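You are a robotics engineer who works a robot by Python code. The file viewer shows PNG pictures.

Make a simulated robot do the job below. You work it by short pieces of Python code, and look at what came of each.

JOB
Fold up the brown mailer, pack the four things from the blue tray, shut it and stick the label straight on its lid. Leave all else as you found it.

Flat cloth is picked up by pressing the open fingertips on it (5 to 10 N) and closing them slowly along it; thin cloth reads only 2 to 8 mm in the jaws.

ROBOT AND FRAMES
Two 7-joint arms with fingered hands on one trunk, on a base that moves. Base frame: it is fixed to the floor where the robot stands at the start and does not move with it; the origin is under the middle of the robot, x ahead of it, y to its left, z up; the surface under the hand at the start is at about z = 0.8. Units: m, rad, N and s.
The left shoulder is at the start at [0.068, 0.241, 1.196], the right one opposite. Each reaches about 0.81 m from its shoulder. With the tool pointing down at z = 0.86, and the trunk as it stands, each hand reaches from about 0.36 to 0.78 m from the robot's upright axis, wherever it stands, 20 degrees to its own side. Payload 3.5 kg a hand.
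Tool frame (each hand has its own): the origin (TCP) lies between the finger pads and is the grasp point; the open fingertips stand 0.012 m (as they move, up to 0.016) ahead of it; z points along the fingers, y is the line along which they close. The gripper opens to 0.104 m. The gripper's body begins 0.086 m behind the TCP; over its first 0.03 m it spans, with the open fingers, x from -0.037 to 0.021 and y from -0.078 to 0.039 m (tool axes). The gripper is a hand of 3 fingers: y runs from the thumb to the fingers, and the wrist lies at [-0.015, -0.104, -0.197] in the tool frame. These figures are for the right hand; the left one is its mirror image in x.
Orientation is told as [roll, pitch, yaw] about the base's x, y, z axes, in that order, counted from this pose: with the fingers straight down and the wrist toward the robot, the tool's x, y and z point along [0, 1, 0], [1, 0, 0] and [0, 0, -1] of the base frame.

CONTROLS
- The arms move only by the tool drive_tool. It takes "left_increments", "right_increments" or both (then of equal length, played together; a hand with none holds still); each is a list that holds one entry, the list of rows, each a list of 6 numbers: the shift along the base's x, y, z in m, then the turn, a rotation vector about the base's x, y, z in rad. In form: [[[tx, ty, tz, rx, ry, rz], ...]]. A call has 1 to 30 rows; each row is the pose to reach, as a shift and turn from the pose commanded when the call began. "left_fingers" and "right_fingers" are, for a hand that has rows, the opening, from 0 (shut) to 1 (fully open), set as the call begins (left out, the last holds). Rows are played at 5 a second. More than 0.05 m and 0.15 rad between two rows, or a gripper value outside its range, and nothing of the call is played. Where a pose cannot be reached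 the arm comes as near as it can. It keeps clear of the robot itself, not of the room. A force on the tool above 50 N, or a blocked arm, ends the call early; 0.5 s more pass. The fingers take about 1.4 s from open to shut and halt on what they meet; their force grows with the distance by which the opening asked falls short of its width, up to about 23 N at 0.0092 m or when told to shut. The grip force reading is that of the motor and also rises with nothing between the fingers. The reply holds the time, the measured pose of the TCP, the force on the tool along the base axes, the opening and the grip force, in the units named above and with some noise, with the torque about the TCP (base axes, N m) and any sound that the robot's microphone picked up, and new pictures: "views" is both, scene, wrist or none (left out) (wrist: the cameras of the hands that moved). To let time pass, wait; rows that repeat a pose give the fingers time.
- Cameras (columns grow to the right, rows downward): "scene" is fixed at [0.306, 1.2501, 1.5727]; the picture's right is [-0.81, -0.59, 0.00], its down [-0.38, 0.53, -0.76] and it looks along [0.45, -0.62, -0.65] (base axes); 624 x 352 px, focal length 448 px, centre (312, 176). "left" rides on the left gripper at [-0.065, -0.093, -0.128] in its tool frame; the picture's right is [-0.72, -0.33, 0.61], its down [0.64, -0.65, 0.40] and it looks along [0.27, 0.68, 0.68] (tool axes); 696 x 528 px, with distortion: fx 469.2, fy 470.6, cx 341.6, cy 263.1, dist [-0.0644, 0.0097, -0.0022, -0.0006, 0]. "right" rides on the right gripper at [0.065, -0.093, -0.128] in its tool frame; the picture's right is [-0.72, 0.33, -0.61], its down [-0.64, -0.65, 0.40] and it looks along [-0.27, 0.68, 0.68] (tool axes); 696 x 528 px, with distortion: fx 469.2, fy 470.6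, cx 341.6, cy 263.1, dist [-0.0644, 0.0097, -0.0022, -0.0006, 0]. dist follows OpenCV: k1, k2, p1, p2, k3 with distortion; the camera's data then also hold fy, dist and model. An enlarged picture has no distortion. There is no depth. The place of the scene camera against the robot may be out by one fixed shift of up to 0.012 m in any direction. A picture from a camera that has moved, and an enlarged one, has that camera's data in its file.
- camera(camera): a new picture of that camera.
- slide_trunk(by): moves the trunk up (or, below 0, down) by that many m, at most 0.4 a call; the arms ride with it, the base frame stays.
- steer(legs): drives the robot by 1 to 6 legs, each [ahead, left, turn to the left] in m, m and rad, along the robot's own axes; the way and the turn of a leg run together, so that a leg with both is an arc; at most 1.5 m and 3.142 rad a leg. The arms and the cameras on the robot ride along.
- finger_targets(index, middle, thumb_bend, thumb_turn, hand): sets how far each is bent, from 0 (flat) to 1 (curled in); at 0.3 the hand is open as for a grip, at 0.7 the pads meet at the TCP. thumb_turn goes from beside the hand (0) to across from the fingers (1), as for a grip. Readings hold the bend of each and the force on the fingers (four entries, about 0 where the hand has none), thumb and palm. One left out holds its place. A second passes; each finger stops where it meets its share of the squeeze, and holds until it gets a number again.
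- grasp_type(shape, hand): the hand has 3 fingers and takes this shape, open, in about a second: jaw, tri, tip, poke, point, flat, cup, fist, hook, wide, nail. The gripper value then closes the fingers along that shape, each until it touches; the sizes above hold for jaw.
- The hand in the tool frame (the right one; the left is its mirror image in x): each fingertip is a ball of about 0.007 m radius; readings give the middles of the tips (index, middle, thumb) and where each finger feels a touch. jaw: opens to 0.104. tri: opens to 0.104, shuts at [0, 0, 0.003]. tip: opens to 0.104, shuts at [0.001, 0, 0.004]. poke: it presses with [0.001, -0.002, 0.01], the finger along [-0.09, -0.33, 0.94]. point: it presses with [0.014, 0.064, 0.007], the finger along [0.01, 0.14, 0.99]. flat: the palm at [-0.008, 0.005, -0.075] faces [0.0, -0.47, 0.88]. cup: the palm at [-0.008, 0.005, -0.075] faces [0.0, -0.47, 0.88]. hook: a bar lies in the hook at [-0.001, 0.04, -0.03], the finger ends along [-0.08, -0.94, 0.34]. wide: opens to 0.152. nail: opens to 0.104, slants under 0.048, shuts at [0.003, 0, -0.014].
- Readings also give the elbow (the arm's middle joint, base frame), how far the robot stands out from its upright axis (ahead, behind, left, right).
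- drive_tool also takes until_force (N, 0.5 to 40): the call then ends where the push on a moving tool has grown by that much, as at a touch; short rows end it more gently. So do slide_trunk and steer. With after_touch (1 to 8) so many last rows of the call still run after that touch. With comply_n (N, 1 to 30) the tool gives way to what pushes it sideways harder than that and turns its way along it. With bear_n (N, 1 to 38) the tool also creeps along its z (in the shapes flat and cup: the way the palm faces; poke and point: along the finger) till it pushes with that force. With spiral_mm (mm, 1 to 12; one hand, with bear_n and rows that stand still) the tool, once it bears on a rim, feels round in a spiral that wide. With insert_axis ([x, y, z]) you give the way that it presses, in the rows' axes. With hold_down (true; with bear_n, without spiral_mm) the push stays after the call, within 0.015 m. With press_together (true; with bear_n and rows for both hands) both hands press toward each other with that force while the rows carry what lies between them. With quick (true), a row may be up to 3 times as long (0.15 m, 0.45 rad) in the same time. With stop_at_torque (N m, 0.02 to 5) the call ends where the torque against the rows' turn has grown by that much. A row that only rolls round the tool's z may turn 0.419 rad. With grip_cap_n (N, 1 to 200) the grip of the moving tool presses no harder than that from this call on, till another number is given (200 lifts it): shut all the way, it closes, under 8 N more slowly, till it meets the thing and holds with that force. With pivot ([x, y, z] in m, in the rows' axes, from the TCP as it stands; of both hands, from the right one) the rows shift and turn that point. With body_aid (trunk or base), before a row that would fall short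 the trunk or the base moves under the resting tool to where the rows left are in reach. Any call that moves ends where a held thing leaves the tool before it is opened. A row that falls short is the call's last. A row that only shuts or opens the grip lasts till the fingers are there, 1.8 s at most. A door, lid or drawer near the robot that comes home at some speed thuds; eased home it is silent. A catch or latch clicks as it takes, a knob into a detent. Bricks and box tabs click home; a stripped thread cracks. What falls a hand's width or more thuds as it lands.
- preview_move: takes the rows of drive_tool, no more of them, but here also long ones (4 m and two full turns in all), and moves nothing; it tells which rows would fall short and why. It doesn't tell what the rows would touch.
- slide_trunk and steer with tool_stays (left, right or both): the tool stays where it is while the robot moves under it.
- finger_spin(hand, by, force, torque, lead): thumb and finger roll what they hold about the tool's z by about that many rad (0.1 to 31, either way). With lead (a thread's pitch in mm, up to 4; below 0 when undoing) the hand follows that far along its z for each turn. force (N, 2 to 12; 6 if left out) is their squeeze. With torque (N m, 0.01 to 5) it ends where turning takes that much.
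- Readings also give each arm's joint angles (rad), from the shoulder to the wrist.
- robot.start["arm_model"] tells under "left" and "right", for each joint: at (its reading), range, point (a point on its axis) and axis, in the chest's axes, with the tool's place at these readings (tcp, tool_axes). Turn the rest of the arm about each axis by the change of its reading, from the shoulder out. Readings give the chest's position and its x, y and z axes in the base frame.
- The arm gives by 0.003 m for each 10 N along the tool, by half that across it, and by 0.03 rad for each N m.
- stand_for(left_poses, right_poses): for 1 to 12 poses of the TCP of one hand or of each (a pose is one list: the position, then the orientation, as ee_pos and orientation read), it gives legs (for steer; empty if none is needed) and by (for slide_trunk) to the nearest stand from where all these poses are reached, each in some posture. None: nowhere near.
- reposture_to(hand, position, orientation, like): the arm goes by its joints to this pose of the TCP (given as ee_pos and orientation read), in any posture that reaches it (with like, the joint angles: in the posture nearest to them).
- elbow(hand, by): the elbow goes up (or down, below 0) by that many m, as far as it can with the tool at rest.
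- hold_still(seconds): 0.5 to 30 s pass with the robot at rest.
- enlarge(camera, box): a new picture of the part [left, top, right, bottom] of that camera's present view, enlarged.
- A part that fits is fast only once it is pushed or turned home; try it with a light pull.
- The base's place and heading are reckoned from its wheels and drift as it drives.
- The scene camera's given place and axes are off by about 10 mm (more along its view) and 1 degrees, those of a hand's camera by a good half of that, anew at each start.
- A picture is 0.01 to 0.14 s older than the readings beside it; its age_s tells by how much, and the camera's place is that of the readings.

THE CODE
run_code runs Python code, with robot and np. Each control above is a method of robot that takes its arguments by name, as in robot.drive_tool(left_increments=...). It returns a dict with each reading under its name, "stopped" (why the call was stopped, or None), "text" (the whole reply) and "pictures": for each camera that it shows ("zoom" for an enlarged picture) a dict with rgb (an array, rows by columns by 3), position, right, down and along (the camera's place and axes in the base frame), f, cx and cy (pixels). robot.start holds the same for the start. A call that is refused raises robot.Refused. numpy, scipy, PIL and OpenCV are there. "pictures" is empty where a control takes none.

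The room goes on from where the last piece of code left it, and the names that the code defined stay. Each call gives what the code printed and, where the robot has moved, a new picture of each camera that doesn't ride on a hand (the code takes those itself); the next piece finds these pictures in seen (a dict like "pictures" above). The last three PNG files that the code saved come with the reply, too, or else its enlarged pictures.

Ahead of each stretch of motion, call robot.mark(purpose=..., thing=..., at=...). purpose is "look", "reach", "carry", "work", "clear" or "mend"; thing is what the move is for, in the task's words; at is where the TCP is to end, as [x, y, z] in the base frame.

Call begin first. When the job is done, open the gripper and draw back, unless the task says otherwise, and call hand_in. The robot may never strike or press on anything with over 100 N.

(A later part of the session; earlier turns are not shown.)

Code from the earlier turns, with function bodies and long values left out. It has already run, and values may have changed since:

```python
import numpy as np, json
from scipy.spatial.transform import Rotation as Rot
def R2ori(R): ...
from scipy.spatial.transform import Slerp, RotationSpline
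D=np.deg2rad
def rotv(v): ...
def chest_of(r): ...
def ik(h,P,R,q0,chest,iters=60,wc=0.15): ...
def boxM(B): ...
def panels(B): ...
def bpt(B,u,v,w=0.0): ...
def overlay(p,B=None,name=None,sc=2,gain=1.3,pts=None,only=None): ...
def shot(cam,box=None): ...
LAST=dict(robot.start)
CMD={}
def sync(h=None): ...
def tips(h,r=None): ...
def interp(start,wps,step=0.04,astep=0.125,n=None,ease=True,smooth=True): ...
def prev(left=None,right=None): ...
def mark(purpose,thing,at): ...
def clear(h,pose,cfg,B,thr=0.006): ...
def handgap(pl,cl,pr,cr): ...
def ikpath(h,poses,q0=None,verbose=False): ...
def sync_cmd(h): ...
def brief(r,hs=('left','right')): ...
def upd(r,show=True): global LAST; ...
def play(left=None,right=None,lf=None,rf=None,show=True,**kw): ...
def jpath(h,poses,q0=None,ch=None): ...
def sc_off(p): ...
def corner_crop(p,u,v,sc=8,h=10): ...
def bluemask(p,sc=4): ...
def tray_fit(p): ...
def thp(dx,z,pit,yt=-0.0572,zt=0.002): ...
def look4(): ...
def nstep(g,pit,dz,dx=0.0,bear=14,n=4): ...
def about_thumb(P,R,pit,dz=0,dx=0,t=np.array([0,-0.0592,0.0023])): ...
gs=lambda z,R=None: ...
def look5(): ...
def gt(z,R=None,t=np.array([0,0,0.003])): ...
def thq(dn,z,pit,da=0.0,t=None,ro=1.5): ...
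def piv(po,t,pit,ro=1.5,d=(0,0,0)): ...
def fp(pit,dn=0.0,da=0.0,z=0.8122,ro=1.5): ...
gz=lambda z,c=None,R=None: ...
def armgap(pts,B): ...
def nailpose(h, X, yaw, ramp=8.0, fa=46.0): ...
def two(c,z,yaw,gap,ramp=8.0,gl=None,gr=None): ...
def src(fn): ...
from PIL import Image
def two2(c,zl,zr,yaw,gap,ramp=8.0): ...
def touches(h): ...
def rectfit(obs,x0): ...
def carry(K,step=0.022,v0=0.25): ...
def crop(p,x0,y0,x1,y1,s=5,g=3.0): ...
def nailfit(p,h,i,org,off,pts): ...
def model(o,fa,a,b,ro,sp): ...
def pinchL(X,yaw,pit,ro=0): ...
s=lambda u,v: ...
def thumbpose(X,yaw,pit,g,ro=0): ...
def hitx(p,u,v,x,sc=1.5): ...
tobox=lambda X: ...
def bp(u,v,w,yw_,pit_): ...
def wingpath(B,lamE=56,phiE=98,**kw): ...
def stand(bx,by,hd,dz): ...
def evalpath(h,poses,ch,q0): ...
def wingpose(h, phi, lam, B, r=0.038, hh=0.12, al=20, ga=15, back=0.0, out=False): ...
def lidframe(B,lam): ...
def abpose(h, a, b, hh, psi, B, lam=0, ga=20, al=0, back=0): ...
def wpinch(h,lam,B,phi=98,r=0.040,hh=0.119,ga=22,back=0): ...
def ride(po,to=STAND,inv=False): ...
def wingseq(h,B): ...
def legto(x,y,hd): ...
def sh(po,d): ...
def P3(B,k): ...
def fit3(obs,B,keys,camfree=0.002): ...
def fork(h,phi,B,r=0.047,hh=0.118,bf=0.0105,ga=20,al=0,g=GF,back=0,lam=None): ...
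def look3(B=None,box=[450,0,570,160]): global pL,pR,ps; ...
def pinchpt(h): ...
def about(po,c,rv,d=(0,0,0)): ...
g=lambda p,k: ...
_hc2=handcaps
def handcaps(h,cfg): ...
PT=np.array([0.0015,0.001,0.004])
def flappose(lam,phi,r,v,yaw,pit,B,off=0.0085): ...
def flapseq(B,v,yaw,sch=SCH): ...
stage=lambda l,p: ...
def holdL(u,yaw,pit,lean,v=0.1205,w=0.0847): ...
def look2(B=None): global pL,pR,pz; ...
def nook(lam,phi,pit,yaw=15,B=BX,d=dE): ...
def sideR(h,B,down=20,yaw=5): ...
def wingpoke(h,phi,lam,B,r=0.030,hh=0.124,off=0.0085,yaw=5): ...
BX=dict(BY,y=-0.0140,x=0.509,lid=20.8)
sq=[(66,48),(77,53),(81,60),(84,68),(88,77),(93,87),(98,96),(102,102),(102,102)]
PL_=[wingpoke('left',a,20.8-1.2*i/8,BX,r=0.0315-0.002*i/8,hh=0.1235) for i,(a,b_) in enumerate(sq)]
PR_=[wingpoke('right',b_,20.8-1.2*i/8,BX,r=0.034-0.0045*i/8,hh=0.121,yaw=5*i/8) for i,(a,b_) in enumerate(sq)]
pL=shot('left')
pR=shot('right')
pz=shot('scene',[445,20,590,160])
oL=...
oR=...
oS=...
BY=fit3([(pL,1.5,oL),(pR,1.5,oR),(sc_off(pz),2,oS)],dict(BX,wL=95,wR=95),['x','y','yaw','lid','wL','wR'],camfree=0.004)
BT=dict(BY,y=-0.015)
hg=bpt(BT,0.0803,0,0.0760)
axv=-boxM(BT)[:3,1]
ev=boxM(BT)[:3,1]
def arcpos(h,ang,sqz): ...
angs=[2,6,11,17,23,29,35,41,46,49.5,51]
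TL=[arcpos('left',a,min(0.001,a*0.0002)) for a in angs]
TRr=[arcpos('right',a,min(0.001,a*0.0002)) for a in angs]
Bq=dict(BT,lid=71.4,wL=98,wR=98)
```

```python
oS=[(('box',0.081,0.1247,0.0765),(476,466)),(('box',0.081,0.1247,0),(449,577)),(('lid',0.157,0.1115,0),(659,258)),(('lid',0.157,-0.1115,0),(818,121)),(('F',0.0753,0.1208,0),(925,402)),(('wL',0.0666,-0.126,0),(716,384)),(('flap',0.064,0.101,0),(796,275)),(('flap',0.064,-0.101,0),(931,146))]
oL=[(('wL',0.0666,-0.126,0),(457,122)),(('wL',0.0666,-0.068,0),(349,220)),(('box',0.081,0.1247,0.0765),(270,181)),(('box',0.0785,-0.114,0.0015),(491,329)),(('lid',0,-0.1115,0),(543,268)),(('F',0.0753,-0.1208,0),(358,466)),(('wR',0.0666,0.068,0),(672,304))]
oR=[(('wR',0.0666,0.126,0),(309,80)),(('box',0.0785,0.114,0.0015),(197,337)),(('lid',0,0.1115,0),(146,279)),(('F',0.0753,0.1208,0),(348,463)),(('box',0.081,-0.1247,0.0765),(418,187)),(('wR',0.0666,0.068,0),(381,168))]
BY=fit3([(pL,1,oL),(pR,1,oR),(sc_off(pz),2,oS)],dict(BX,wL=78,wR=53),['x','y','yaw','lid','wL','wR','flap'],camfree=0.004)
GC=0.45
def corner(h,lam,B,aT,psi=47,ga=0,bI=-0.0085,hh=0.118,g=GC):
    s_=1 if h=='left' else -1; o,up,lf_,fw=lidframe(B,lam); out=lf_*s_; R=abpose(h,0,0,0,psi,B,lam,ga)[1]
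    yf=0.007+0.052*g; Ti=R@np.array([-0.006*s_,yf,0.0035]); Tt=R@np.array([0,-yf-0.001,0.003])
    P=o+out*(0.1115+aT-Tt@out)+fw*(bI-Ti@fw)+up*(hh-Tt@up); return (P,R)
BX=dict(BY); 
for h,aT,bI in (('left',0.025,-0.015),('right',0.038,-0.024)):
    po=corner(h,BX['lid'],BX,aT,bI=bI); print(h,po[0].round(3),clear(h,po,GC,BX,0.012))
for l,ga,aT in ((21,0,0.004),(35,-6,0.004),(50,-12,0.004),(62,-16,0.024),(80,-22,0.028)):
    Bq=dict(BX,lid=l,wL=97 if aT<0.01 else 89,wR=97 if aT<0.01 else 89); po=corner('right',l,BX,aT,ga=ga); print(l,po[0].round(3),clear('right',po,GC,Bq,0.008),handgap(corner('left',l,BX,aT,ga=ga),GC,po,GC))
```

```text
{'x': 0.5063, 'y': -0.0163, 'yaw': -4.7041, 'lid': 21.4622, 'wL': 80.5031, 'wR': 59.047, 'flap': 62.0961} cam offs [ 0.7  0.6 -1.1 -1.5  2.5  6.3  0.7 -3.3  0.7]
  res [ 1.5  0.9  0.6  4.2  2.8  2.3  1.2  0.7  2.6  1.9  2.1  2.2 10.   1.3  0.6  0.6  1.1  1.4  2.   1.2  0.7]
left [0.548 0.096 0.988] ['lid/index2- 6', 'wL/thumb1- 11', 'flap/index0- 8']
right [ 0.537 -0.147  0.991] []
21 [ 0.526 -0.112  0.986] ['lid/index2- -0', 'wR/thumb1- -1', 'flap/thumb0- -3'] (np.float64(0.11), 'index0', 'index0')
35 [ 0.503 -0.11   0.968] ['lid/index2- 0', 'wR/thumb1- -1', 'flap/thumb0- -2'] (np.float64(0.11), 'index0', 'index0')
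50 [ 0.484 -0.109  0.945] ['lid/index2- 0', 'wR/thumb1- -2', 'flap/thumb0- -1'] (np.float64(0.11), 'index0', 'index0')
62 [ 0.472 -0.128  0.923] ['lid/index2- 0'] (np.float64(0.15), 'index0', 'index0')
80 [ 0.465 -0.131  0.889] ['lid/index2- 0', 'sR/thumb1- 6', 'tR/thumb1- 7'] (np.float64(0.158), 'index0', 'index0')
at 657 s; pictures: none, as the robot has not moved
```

```python
look3(BX)
p=shot('scene'); Image.fromarray(g(p,1.2) if False else p['rgb']).resize((1248,704),Image.LANCZOS).save('/tmp/c.png')
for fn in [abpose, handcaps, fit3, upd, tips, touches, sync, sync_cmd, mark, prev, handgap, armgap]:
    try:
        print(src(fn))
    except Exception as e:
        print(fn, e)
```

```text
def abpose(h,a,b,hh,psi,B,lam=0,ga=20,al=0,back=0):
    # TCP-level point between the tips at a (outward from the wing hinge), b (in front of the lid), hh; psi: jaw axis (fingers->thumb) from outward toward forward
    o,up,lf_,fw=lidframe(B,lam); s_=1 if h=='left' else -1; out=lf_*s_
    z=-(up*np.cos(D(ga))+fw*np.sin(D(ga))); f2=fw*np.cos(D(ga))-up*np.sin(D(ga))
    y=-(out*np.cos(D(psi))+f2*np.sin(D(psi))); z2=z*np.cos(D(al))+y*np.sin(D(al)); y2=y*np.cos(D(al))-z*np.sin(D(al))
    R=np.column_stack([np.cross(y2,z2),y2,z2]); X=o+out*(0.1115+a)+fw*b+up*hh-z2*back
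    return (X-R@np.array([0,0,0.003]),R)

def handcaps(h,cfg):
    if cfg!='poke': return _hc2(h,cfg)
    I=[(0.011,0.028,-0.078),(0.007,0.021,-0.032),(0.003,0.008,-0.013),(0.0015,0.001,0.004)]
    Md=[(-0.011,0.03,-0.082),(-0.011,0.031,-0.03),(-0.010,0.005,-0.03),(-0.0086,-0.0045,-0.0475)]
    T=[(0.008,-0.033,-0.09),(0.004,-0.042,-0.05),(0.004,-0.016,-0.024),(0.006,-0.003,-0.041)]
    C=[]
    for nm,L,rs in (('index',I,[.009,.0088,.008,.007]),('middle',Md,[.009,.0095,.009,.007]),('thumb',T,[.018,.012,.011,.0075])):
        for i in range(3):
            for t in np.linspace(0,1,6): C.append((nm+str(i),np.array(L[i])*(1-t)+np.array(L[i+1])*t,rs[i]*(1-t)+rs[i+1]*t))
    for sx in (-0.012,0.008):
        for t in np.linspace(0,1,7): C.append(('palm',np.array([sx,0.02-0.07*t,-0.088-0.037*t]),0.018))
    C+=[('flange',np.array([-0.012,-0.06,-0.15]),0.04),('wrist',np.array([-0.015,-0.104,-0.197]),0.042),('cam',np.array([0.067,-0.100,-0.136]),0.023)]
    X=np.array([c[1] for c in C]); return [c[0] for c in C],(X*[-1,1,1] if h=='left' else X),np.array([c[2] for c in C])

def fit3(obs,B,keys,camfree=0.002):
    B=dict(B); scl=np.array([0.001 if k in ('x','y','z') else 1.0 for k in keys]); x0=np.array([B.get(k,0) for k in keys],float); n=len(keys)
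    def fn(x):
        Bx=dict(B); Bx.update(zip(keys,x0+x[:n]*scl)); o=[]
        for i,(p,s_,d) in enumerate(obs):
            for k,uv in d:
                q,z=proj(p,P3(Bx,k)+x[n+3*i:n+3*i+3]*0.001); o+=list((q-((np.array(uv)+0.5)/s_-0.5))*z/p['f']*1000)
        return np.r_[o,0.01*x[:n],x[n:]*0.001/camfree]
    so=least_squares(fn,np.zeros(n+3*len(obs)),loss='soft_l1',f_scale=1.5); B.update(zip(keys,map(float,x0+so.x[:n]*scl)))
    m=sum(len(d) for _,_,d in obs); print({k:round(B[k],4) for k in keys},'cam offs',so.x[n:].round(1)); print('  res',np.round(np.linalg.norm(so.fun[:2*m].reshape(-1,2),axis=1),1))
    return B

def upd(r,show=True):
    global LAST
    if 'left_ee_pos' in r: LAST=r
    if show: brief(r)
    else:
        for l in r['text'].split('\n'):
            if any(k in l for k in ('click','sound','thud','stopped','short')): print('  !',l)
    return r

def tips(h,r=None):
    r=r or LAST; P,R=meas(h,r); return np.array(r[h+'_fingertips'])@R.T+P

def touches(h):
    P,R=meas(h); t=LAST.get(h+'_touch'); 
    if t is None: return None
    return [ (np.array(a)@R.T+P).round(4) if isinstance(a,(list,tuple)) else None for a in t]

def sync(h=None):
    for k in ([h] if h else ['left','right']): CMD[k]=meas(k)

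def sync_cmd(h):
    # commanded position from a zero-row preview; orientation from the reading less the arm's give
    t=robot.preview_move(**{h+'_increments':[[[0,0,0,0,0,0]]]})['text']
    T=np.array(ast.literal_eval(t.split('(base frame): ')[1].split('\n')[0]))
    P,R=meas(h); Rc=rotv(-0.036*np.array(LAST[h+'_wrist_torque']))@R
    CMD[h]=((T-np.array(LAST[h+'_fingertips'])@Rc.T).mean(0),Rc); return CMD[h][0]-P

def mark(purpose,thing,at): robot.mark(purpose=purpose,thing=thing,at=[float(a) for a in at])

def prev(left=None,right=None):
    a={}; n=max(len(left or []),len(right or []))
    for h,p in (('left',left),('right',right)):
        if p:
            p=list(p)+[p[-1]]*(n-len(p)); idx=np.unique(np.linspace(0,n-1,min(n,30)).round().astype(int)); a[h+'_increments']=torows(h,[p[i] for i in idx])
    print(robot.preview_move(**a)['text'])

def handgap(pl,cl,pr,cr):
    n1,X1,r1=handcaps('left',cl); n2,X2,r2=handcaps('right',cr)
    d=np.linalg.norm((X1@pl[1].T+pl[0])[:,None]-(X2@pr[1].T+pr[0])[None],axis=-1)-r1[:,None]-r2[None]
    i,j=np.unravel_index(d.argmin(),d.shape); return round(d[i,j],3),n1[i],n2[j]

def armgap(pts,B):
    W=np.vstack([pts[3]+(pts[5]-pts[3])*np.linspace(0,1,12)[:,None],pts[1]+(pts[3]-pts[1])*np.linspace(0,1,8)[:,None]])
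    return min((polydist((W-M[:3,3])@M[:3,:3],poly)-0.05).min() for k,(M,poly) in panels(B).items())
at 657 s; pictures: a.png, b.png, c.png
```

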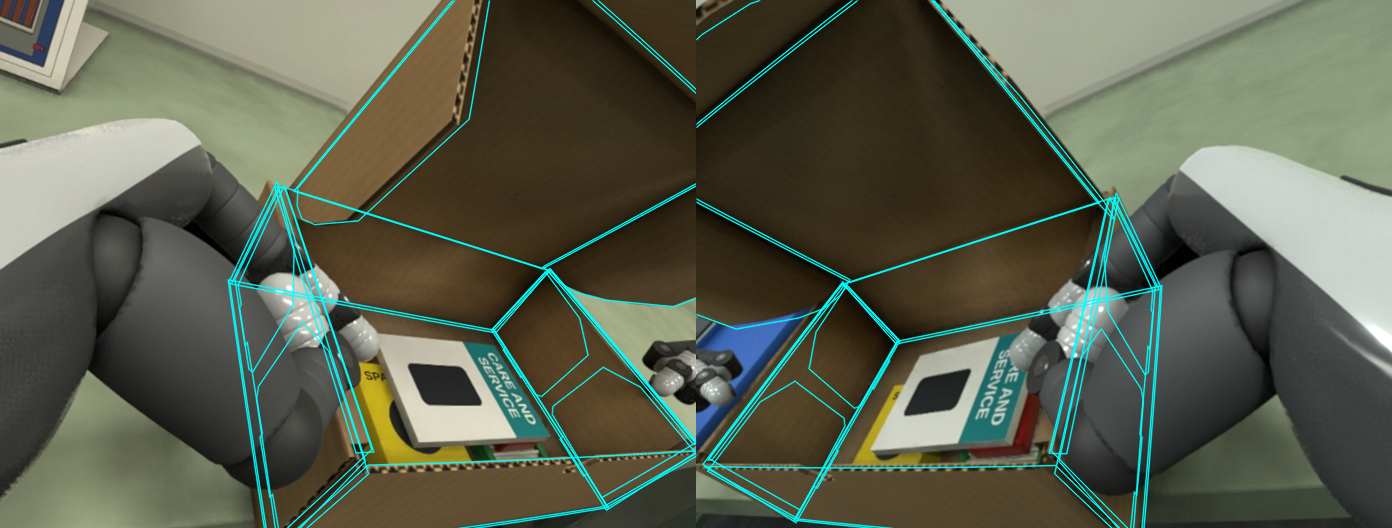

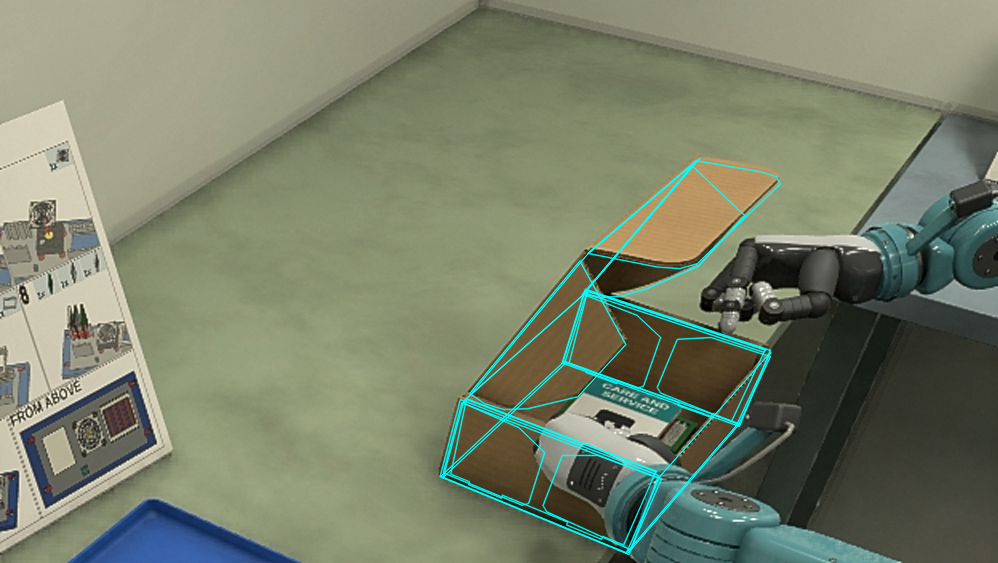

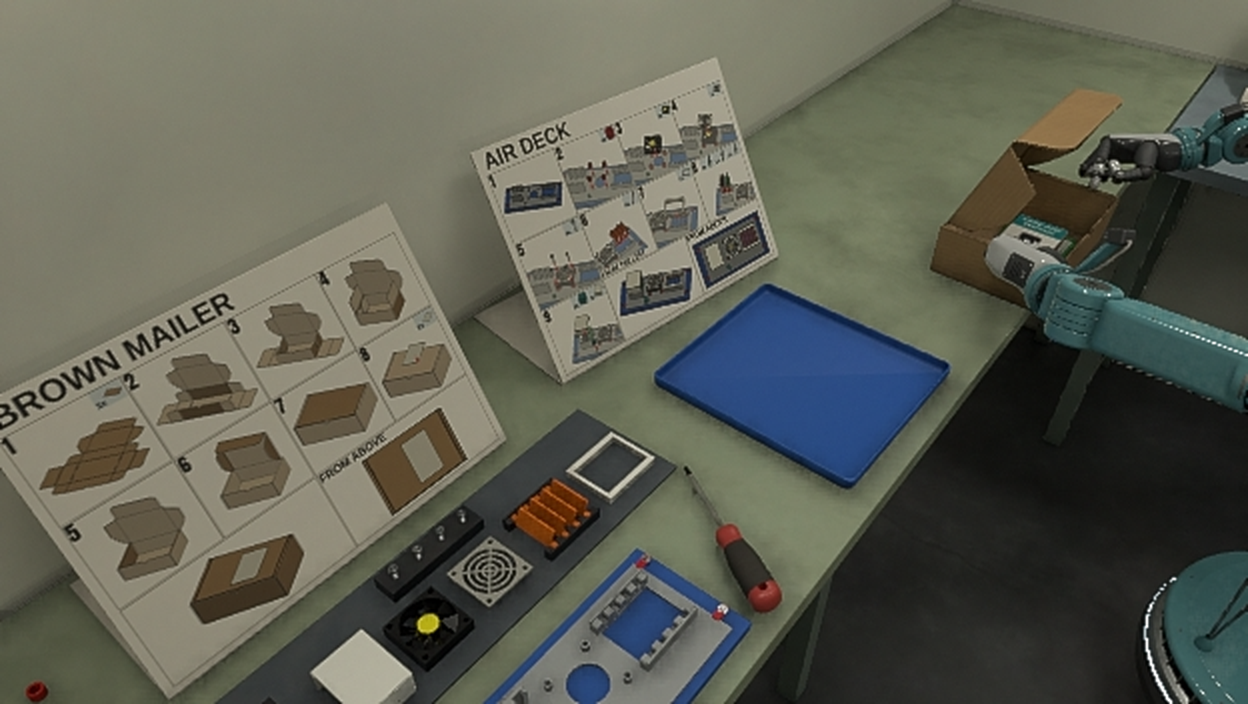

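```python
print(robot.start.keys())
P0=robot.start['pictures']; print(P0.keys())
ims=[]
for k,p in P0.items():
    print(k,p['rgb'].shape,np.round(p['position'],3),np.round(p['along'],2))
Image.fromarray(P0['scene']['rgb']).resize((1560,880),Image.LANCZOS).save('/tmp/a.png')
if 'left' in P0:
    Image.fromarray(np.hstack([P0['left']['rgb'],P0['right']['rgb']])).save('/tmp/b.png')
p=shot('scene',[165,140,255,265]); Image.fromarray(p['rgb']).resize((p['rgb'].shape[1]*2,p['rgb'].shape[0]*2),Image.LANCZOS).save('/tmp/c.png')
print(robot.start['text'])
```

```text
dict_keys(['stopped', 'text', 't', 'left_ee_pos', 'left_orientation', 'left_contact_force', 'left_wrist_torque', 'left_gripper_width', 'left_grip_force', 'left_shape', 'left_bend', 'left_finger forces', 'left_fingertips', 'left_joint angles', 'left_elbow', 'right_ee_pos', 'right_orientation', 'right_contact_force', 'right_wrist_torque', 'right_gripper_width', 'right_grip_force', 'right_shape', 'right_bend', 'right_finger forces', 'right_fingertips', 'right_joint angles', 'right_elbow', 'trunk travel left (down, up)', 'robot x, y, heading', 'stands out', 'chest position', 'chest axes', 'pictures', 'arm_model'])
dict_keys(['scene', 'right', 'left'])
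scene (352, 624, 3) [0.306 1.25  1.573] [ 0.45 -0.62 -0.65]
right (528, 696, 3) [ 0.406 -0.183  1.115] [ 0.68 -0.27 -0.68]
left (528, 696, 3) [0.327 0.051 1.066] [ 0.68  0.27 -0.68]
t: 0.0
left_ee_pos: [0.4188, 0.1157, 0.9387]
left_orientation: [0.0, -0.001, 0.0]
left_contact_force: [0.4, -0.2, 0.4]
left_wrist_torque: [0.0, 0.02, 0.01]
left_gripper_width: 0.1036
left_grip_force: 0.0
left_shape: jaw
left_bend: [0.3, 0.3, 0.3, 0.97]
left_finger forces: [0.0, 0.0, 0.0, 0.0, 0.0, 0.0]
left_fingertips: [[-0.0058, 0.058, 0.0029], [0.011, 0.0588, 0.0037], [-0.0008, -0.0586, 0.0023]]
left_joint angles: [0.398, -0.031, -0.445, 2.351, -0.208, -2.007, 0.318]
left_elbow: [0.1711, 0.2196, 0.9132]
right_ee_pos: [0.4989, -0.2487, 0.9866]
right_orientation: [0.001, -0.001, 0.0]
right_contact_force: [-0.2, -0.2, 0.9]
right_wrist_torque: [-0.02, -0.03, -0.01]
right_gripper_width: 0.1037
right_grip_force: 0.1
right_shape: jaw
right_bend: [0.3, 0.3, 0.3, 0.97]
right_finger forces: [0.0, 0.0, 0.1, 0.0, 0.0, 0.0]
right_fingertips: [[0.0062, 0.0578, 0.0031], [-0.0113, 0.0588, 0.0041], [0.0007, -0.0584, 0.0017]]
right_joint angles: [0.667, 0.358, -0.145, 2.149, 0.36, -1.953, 0.333]
right_elbow: [0.2343, -0.3415, 0.9654]
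trunk travel left (down, up): [-0.293, 0.461]
robot x, y, heading: [-0.0027, -0.0017, -0.006]
stands out: [0.575, 0.24, 0.299, 0.406]
chest position: [0.0484, -0.0001, 1.1995]
chest axes: [[0.9911, 0.0, -0.1332], [0.0, 1.0, 0.0], [0.1332, 0.0, 0.9911]]
at 657 s; pictures: a.png, b.png, c.png
```

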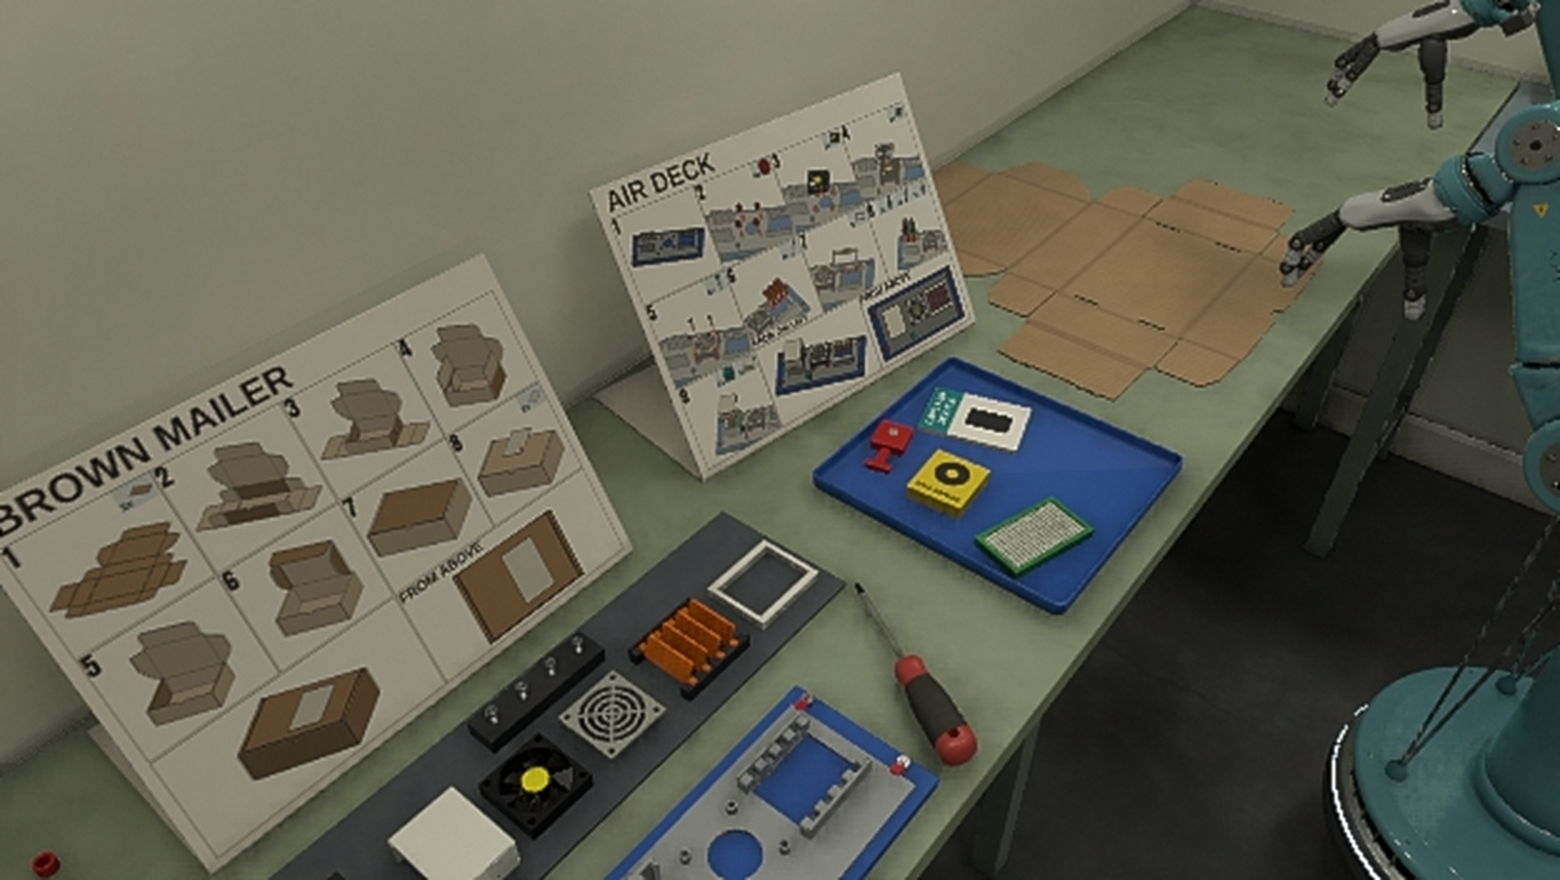

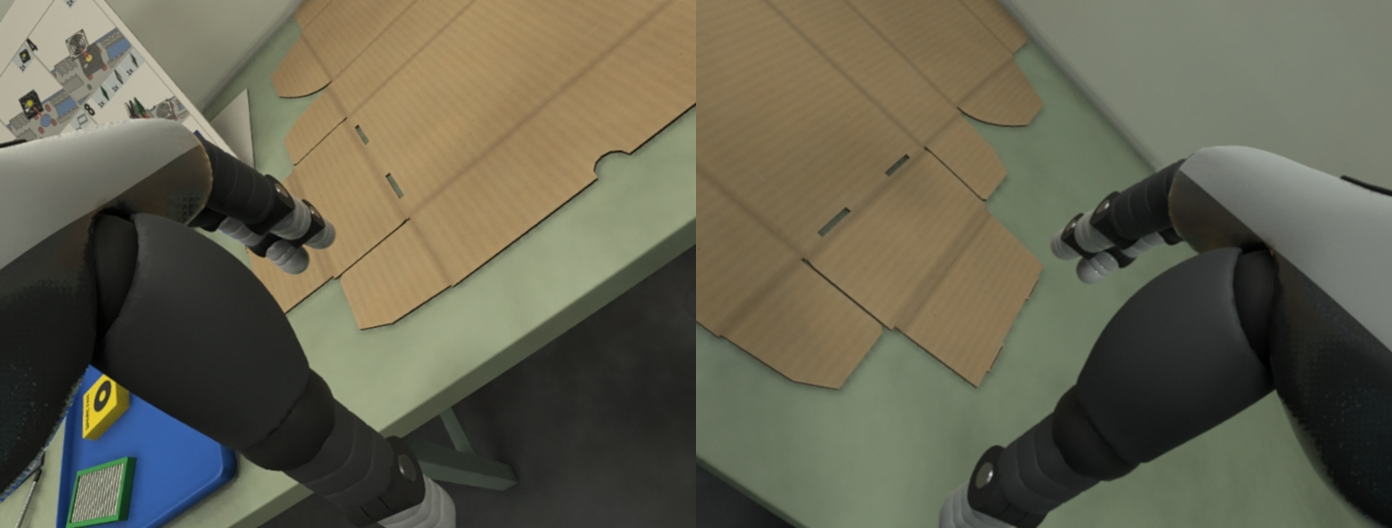

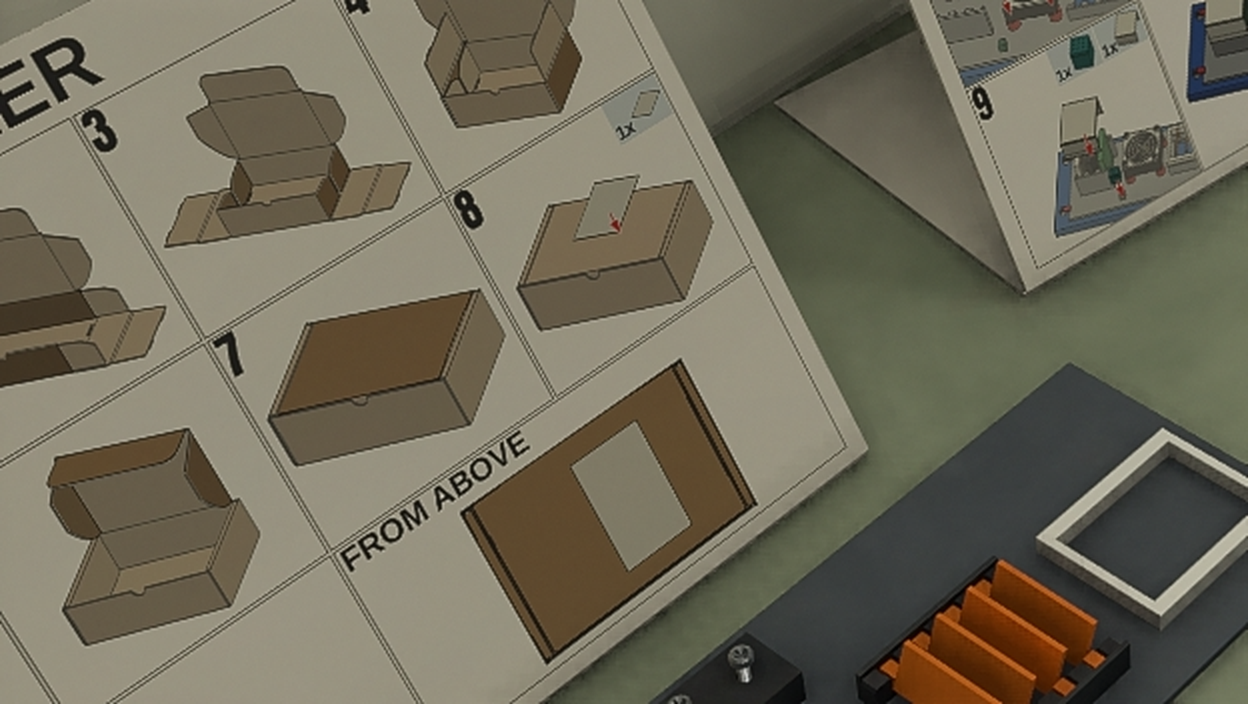

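```python
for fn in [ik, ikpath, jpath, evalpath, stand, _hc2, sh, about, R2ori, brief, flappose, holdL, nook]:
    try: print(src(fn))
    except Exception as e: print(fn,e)
for h,aT,bI in (('left',0.025,-0.015),('right',0.038,-0.024)):
    po=corner(h,BX['lid'],BX,aT,bI=bI); print(h,po[0].round(3),np.round(R2ori(po[1]),2)); print(po[1].round(2)); print(clear(h,po,GC,BX,0.012))
print(LAST['text'])
```

```text
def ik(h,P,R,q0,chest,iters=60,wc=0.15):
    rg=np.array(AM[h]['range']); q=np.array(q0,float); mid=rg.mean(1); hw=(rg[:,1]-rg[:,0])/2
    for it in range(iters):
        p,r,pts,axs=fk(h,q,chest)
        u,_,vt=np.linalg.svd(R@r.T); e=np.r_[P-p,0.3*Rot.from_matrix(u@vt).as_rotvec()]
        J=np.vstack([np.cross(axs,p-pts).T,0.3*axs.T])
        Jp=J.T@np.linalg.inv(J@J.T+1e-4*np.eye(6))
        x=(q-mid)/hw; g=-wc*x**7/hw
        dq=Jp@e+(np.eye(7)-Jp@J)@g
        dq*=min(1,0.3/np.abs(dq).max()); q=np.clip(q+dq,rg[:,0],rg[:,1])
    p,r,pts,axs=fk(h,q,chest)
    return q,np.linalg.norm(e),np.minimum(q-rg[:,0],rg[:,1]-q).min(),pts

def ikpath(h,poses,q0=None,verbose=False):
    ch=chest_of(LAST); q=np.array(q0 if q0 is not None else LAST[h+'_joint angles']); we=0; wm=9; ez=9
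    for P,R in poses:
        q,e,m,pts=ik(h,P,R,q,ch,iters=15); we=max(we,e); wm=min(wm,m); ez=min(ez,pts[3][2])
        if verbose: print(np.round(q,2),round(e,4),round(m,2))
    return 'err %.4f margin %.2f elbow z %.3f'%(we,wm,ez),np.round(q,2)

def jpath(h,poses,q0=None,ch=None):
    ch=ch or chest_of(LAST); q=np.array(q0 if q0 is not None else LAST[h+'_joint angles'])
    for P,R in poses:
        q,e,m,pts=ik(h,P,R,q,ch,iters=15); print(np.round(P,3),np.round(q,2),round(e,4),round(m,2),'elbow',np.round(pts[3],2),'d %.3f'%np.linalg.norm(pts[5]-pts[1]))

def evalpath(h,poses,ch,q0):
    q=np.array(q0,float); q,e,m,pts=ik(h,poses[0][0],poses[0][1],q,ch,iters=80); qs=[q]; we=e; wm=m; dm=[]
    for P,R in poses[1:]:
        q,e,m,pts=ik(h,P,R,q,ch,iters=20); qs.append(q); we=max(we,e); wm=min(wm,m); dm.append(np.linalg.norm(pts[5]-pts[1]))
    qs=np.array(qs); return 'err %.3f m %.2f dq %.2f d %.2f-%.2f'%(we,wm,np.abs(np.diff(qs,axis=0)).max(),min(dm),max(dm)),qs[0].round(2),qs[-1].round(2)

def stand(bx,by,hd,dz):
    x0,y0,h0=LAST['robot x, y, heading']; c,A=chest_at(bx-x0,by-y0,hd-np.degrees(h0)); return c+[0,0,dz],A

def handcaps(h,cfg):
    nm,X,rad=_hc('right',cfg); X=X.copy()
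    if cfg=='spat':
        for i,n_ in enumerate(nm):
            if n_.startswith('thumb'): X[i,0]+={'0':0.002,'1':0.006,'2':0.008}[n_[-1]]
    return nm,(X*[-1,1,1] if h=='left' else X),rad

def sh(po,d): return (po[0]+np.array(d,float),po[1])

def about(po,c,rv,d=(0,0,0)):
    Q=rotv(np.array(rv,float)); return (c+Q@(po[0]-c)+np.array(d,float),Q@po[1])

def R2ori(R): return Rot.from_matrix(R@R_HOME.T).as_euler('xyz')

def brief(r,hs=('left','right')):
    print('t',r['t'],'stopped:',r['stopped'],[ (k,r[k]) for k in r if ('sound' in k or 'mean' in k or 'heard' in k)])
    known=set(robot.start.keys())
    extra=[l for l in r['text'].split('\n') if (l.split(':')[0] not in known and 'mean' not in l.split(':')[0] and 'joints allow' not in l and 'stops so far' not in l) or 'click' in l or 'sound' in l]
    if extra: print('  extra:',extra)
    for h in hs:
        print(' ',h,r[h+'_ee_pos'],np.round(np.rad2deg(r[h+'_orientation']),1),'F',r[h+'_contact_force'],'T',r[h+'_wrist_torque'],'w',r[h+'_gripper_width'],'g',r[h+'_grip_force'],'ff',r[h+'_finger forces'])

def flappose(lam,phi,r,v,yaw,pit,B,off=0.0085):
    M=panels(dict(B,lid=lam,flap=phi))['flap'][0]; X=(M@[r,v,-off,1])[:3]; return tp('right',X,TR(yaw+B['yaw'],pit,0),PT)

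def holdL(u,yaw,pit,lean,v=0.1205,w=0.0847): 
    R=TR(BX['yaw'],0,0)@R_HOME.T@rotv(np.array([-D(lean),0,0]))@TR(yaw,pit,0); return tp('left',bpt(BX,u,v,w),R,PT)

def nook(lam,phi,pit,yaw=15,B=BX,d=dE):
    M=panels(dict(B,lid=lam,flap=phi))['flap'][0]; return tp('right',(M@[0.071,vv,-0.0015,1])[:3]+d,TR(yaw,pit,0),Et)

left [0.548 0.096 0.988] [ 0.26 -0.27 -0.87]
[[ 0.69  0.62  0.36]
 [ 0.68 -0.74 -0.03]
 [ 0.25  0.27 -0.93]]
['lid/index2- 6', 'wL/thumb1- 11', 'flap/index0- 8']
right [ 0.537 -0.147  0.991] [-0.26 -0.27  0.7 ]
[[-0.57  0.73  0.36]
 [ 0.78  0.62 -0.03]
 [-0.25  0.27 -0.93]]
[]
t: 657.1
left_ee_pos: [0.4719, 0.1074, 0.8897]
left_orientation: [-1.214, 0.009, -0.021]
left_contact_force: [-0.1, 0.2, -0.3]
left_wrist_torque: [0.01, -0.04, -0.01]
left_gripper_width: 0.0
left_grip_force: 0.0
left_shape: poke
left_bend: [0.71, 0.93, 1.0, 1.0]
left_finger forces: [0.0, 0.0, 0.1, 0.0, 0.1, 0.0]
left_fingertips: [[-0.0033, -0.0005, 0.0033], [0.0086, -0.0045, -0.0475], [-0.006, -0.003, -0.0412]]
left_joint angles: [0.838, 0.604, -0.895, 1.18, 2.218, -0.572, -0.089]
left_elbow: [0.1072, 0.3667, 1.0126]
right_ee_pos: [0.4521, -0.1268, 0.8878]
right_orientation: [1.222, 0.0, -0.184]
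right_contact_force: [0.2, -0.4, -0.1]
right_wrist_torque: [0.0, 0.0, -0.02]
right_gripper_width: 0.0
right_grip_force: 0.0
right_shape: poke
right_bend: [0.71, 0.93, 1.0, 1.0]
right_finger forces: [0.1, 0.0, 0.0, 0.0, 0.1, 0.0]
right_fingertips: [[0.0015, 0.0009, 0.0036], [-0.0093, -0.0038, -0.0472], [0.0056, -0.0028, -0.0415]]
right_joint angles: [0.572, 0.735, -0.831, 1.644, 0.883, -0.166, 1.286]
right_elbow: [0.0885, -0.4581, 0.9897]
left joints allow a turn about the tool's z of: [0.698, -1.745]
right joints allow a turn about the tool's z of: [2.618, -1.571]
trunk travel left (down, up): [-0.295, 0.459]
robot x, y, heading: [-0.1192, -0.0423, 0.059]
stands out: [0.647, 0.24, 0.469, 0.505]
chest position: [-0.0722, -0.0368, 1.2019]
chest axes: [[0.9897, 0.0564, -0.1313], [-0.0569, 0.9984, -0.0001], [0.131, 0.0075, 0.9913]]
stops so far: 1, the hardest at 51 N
at 657 s; pictures: none, as the robot has not moved
```

```python
ST={'left':(0.027,-0.020),'right':(0.038,-0.024)}
lam0=BX['lid']; ch=chest_of(LAST)
def cpath(h):
    s_=1 if h=='left' else -1
    aT,bI=ST[h]; p2=corner(h,lam0,BX,aT,bI=bI)
    p1=sh(p2,-p2[1][:,2]*0.055+np.array([0,s_*0.012,0]))
    p0=(CMD[h][0]+np.array([0.0,s_*0.075,0.07]),Slerp([0,1],Rot.from_matrix([CMD[h][1],p2[1]]))(0.3).as_matrix())
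    return p0,p1,p2
for h in ('left','right'):
    p0,p1,p2=cpath(h)
    A=interp(CMD[h],[p0]); Bp=interp(p0,[ (0.5*(p0[0]+p1[0])+np.array([0,(0.035 if h=='left' else -0.035),0.03]),Slerp([0,1],Rot.from_matrix([p0[1],p1[1]]))(0.6).as_matrix()),p1,p2])
    print(h,len(A),len(Bp))
    print([clear(h,p,'poke',BX,0.008) for p in A])
    print([clear(h,p,GC,BX,0.008) for p in Bp])
    print('open at p0',clear(h,p0,1.0,BX,0.02))
    seq=A+Bp+[corner(h,l,dict(BX,x=BX['x']+dx),0.004,ga=ga) for l,ga,dx in ((21,0,0),(35,-6,0.015),(50,-12,0.03),(65,-17,0.03),(80,-22,0.03))]
    jpath(h,seq[::2]+seq[-1:])
```

```text
left 5 12
[[], [], [], [], []]
[[], [], [], [], [], [], [], [], [], [], [], []]
open at p0 []
[0.473 0.117 0.899] [ 0.83  0.62 -0.85  1.21  2.15 -0.59 -0.08] 0.0 0.71 elbow [0.11 0.37 1.01] d 0.510
[0.473 0.153 0.933] [ 0.92  0.73 -0.87  1.29  2.03 -0.66 -0.08] 0.0 0.83 elbow [0.11 0.4  1.04] d 0.498
[0.473 0.182 0.96 ] [ 0.99  0.8  -0.86  1.34  1.96 -0.73 -0.11] 0.0 0.91 elbow [0.1  0.42 1.07] d 0.491
[0.479 0.182 0.986] [ 1.08  0.82 -0.9   1.38  1.84 -0.77 -0.09] 0.0 1.03 elbow [0.11 0.42 1.08] d 0.483
[0.49  0.182 1.013] [ 1.2   0.81 -0.94  1.42  1.7  -0.82 -0.11] 0.0 1.1 elbow [0.13 0.42 1.11] d 0.478
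[0.502 0.181 1.029] [ 1.29  0.78 -0.98  1.43  1.58 -0.86 -0.18] 0.0 1.09 elbow [0.14 0.41 1.12] d 0.476
[0.515 0.154 1.037] [ 1.37  0.71 -1.06  1.46  1.4  -0.86 -0.18] 0.0 1.06 elbow [0.16 0.4  1.13] d 0.471
[0.533 0.111 1.041] [ 1.44  0.59 -1.15  1.45  1.19 -0.87 -0.16] 0.0 0.99 elbow [0.18 0.36 1.14] d 0.473
[0.553 0.097 0.99 ] [ 1.38  0.5  -1.18  1.31  1.16 -0.76 -0.23] 0.0 0.9 elbow [0.19 0.34 1.12] d 0.496
[0.533 0.077 0.968] [ 1.27  0.55 -1.2   1.5   0.84 -0.64  0.01] 0.0 0.95 elbow [0.18 0.35 1.09] d 0.464
[0.517 0.08  0.918] [ 0.85  0.55 -0.99  1.59  0.13 -0.35  0.21] 0.0 0.92 elbow [0.12 0.35 1.01] d 0.448
[0.512 0.08  0.889] [ 0.6   0.42 -0.75  1.49 -0.2  -0.1   0.19] 0.0 0.82 elbow [0.08 0.32 0.96] d 0.465
right 5 12
[[], [], [], [], []]
[[], [], [], [], [], [], [], [], [], [], [], []]
open at p0 []
[ 0.452 -0.136  0.897] [ 0.61  0.78 -0.85  1.67  0.89 -0.19  1.27] 0.0 0.84 elbow [ 0.09 -0.47  1.  ] d 0.431
[ 0.452 -0.173  0.931] [ 0.78  0.97 -0.98  1.77  0.98 -0.25  1.16] 0.0 0.74 elbow [ 0.1  -0.5   1.06] d 0.412
[ 0.452 -0.201  0.958] [ 0.96  1.09 -1.1   1.82  1.12 -0.3   0.99] 0.0 0.69 elbow [ 0.1  -0.52  1.1 ] d 0.401
[ 0.459 -0.209  0.984] [ 1.09  1.11 -1.14  1.85  1.16 -0.42  0.86] 0.0 0.67 elbow [ 0.11 -0.53  1.12] d 0.396
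[ 0.47  -0.214  1.012] [ 1.23  1.08 -1.16  1.85  1.17 -0.58  0.7 ] 0.0 0.66 elbow [ 0.13 -0.52  1.13] d 0.395
[ 0.483 -0.214  1.029] [ 1.34  1.03 -1.18  1.83  1.13 -0.72  0.56] 0.0 0.68 elbow [ 0.15 -0.51  1.15] d 0.399
[ 0.498 -0.193  1.038] [ 1.42  0.91 -1.22  1.81  1.01 -0.85  0.48] 0.0 0.71 elbow [ 0.17 -0.49  1.15] d 0.404
[ 0.516 -0.158  1.042] [ 1.49  0.75 -1.28  1.74  0.88 -0.95  0.4 ] 0.0 0.77 elbow [ 0.21 -0.45  1.16] d 0.418
[ 0.537 -0.147  0.991] [ 1.41  0.68 -1.31  1.62  0.79 -0.85  0.39] 0.0 0.89 elbow [ 0.21 -0.43  1.13] d 0.442
[ 0.518 -0.11   0.968] [ 1.3   0.63 -1.32  1.74  0.42 -0.88  0.62] 0.0 0.77 elbow [ 0.21 -0.42  1.1 ] d 0.418
[ 0.502 -0.108  0.918] [ 0.96  0.62 -1.28  1.78 -0.36 -0.8   0.89] 0.0 0.73 elbow [ 0.17 -0.42  1.03] d 0.410
[ 0.497 -0.107  0.889] [ 0.79  0.56 -1.23  1.67 -0.83 -0.74  1.08] 0.0 0.84 elbow [ 0.14 -0.4   0.99] d 0.432
at 657 s; pictures: none, as the robot has not moved
```

```python
PP={h:cpath(h) for h in ('left','right')}
mark('reach','lid and wings of the brown mailer',PP['right'][2][0])
r=play(left=interp(CMD['left'],[PP['left'][0]],n=5),right=interp(CMD['right'],[PP['right'][0]],n=5),show=False)
for h in ('left','right'): upd(robot.grasp_type(shape='jaw',hand=h),False)
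def leg2(h):
    p0,p1,p2=PP[h]
    return interp(p0,[(0.5*(p0[0]+p1[0])+np.array([0,(0.03 if h=='left' else -0.03),0.025]),Slerp([0,1],Rot.from_matrix([p0[1],p1[1]]))(0.6).as_matrix()),p1],n=10)
for h in ('left','right'): print([clear(h,p,0.8,BX,0.008) for p in leg2(h)[:5]])
r=play(left=leg2('left'),right=leg2('right'),lf=GC,rf=GC)
look3(BX)
```

```text
[[], [], [], [], []]
[[], [], [], [], []]
t 663.0 stopped: None []
  left [0.5326, 0.1119, 1.0401] [ 15.4 -15.  -49.2] F [-0.3, -0.3, 0.7] T [0.03, 0.01, 0.0] w 0.0462 g 0.1 ff [0.0, 0.1, 0.0, 0.0, 0.0, 0.1]
  right [0.5165, -0.1582, 1.0438] [-15.  -15.8  40.4] F [-0.8, -0.2, 0.8] T [0.04, -0.03, 0.0] w 0.0462 g 0.1 ff [0.0, 0.1, 0.0, 0.0, 0.0, 0.1]
at 663 s; pictures: scene, a.png, b.png
```

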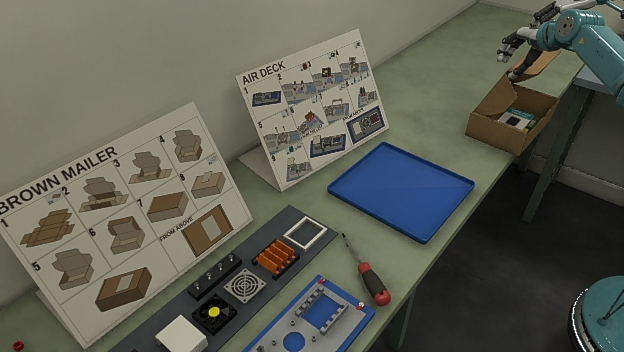

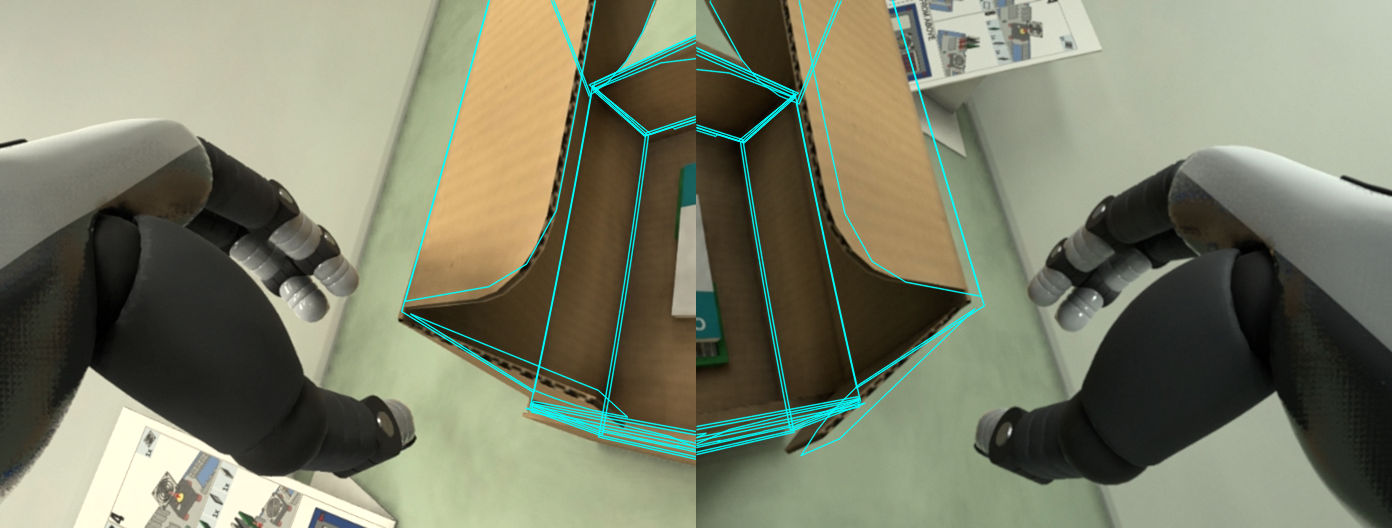

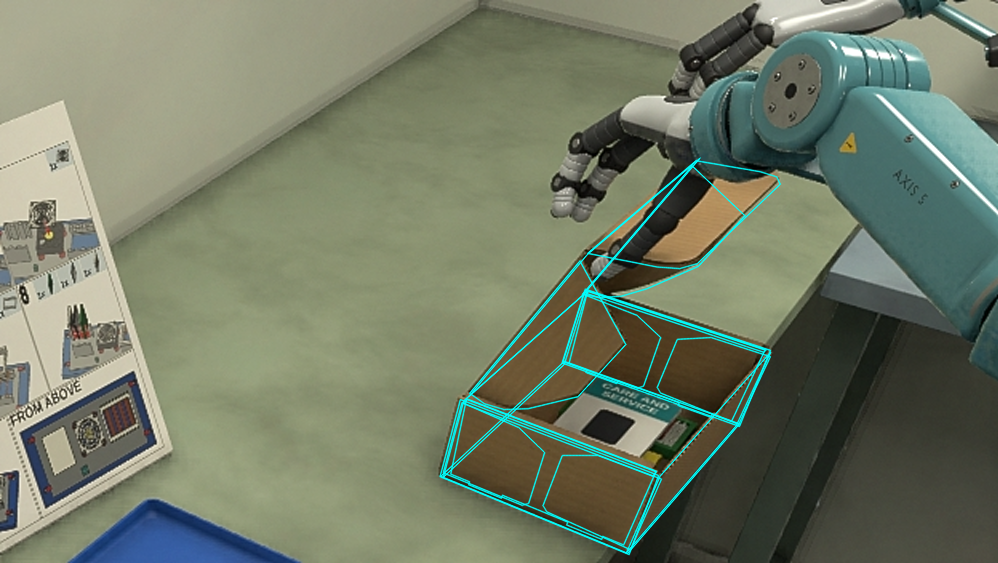

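```python
r=play(left=interp(CMD['left'],[PP['left'][2]],step=0.014,n=5),right=interp(CMD['right'],[PP['right'][2]],step=0.014,n=5))
look3(BX)
for h in ('left','right'): print(h,tips(h).round(3),touches(h))
```

```text
t 664.4 stopped: None []
  left [0.552, 0.0974, 0.9904] [ 15.2 -15.1 -49.2] F [-0.8, -0.3, 0.4] T [-0.01, -0.02, -0.02] w 0.0462 g 0.1 ff [0.0, 0.0, 0.0, 0.1, 0.0, 0.0]
  right [0.5366, -0.1472, 0.992] [-14.8 -15.8  40.5] F [-0.1, -1.0, 0.4] T [-0.01, 0.02, 0.0] w 0.0462 g 0.1 ff [0.1, 0.0, 0.0, 0.0, 0.0, 0.0]
left [[0.568 0.071 0.993]
 [0.58  0.083 0.998]
 [0.534 0.12  0.98 ]] None
right [[ 0.557 -0.125  0.995]
 [ 0.566 -0.137  0.999]
 [ 0.515 -0.166  0.981]] None
at 664 s; pictures: scene, a.png, b.png
```

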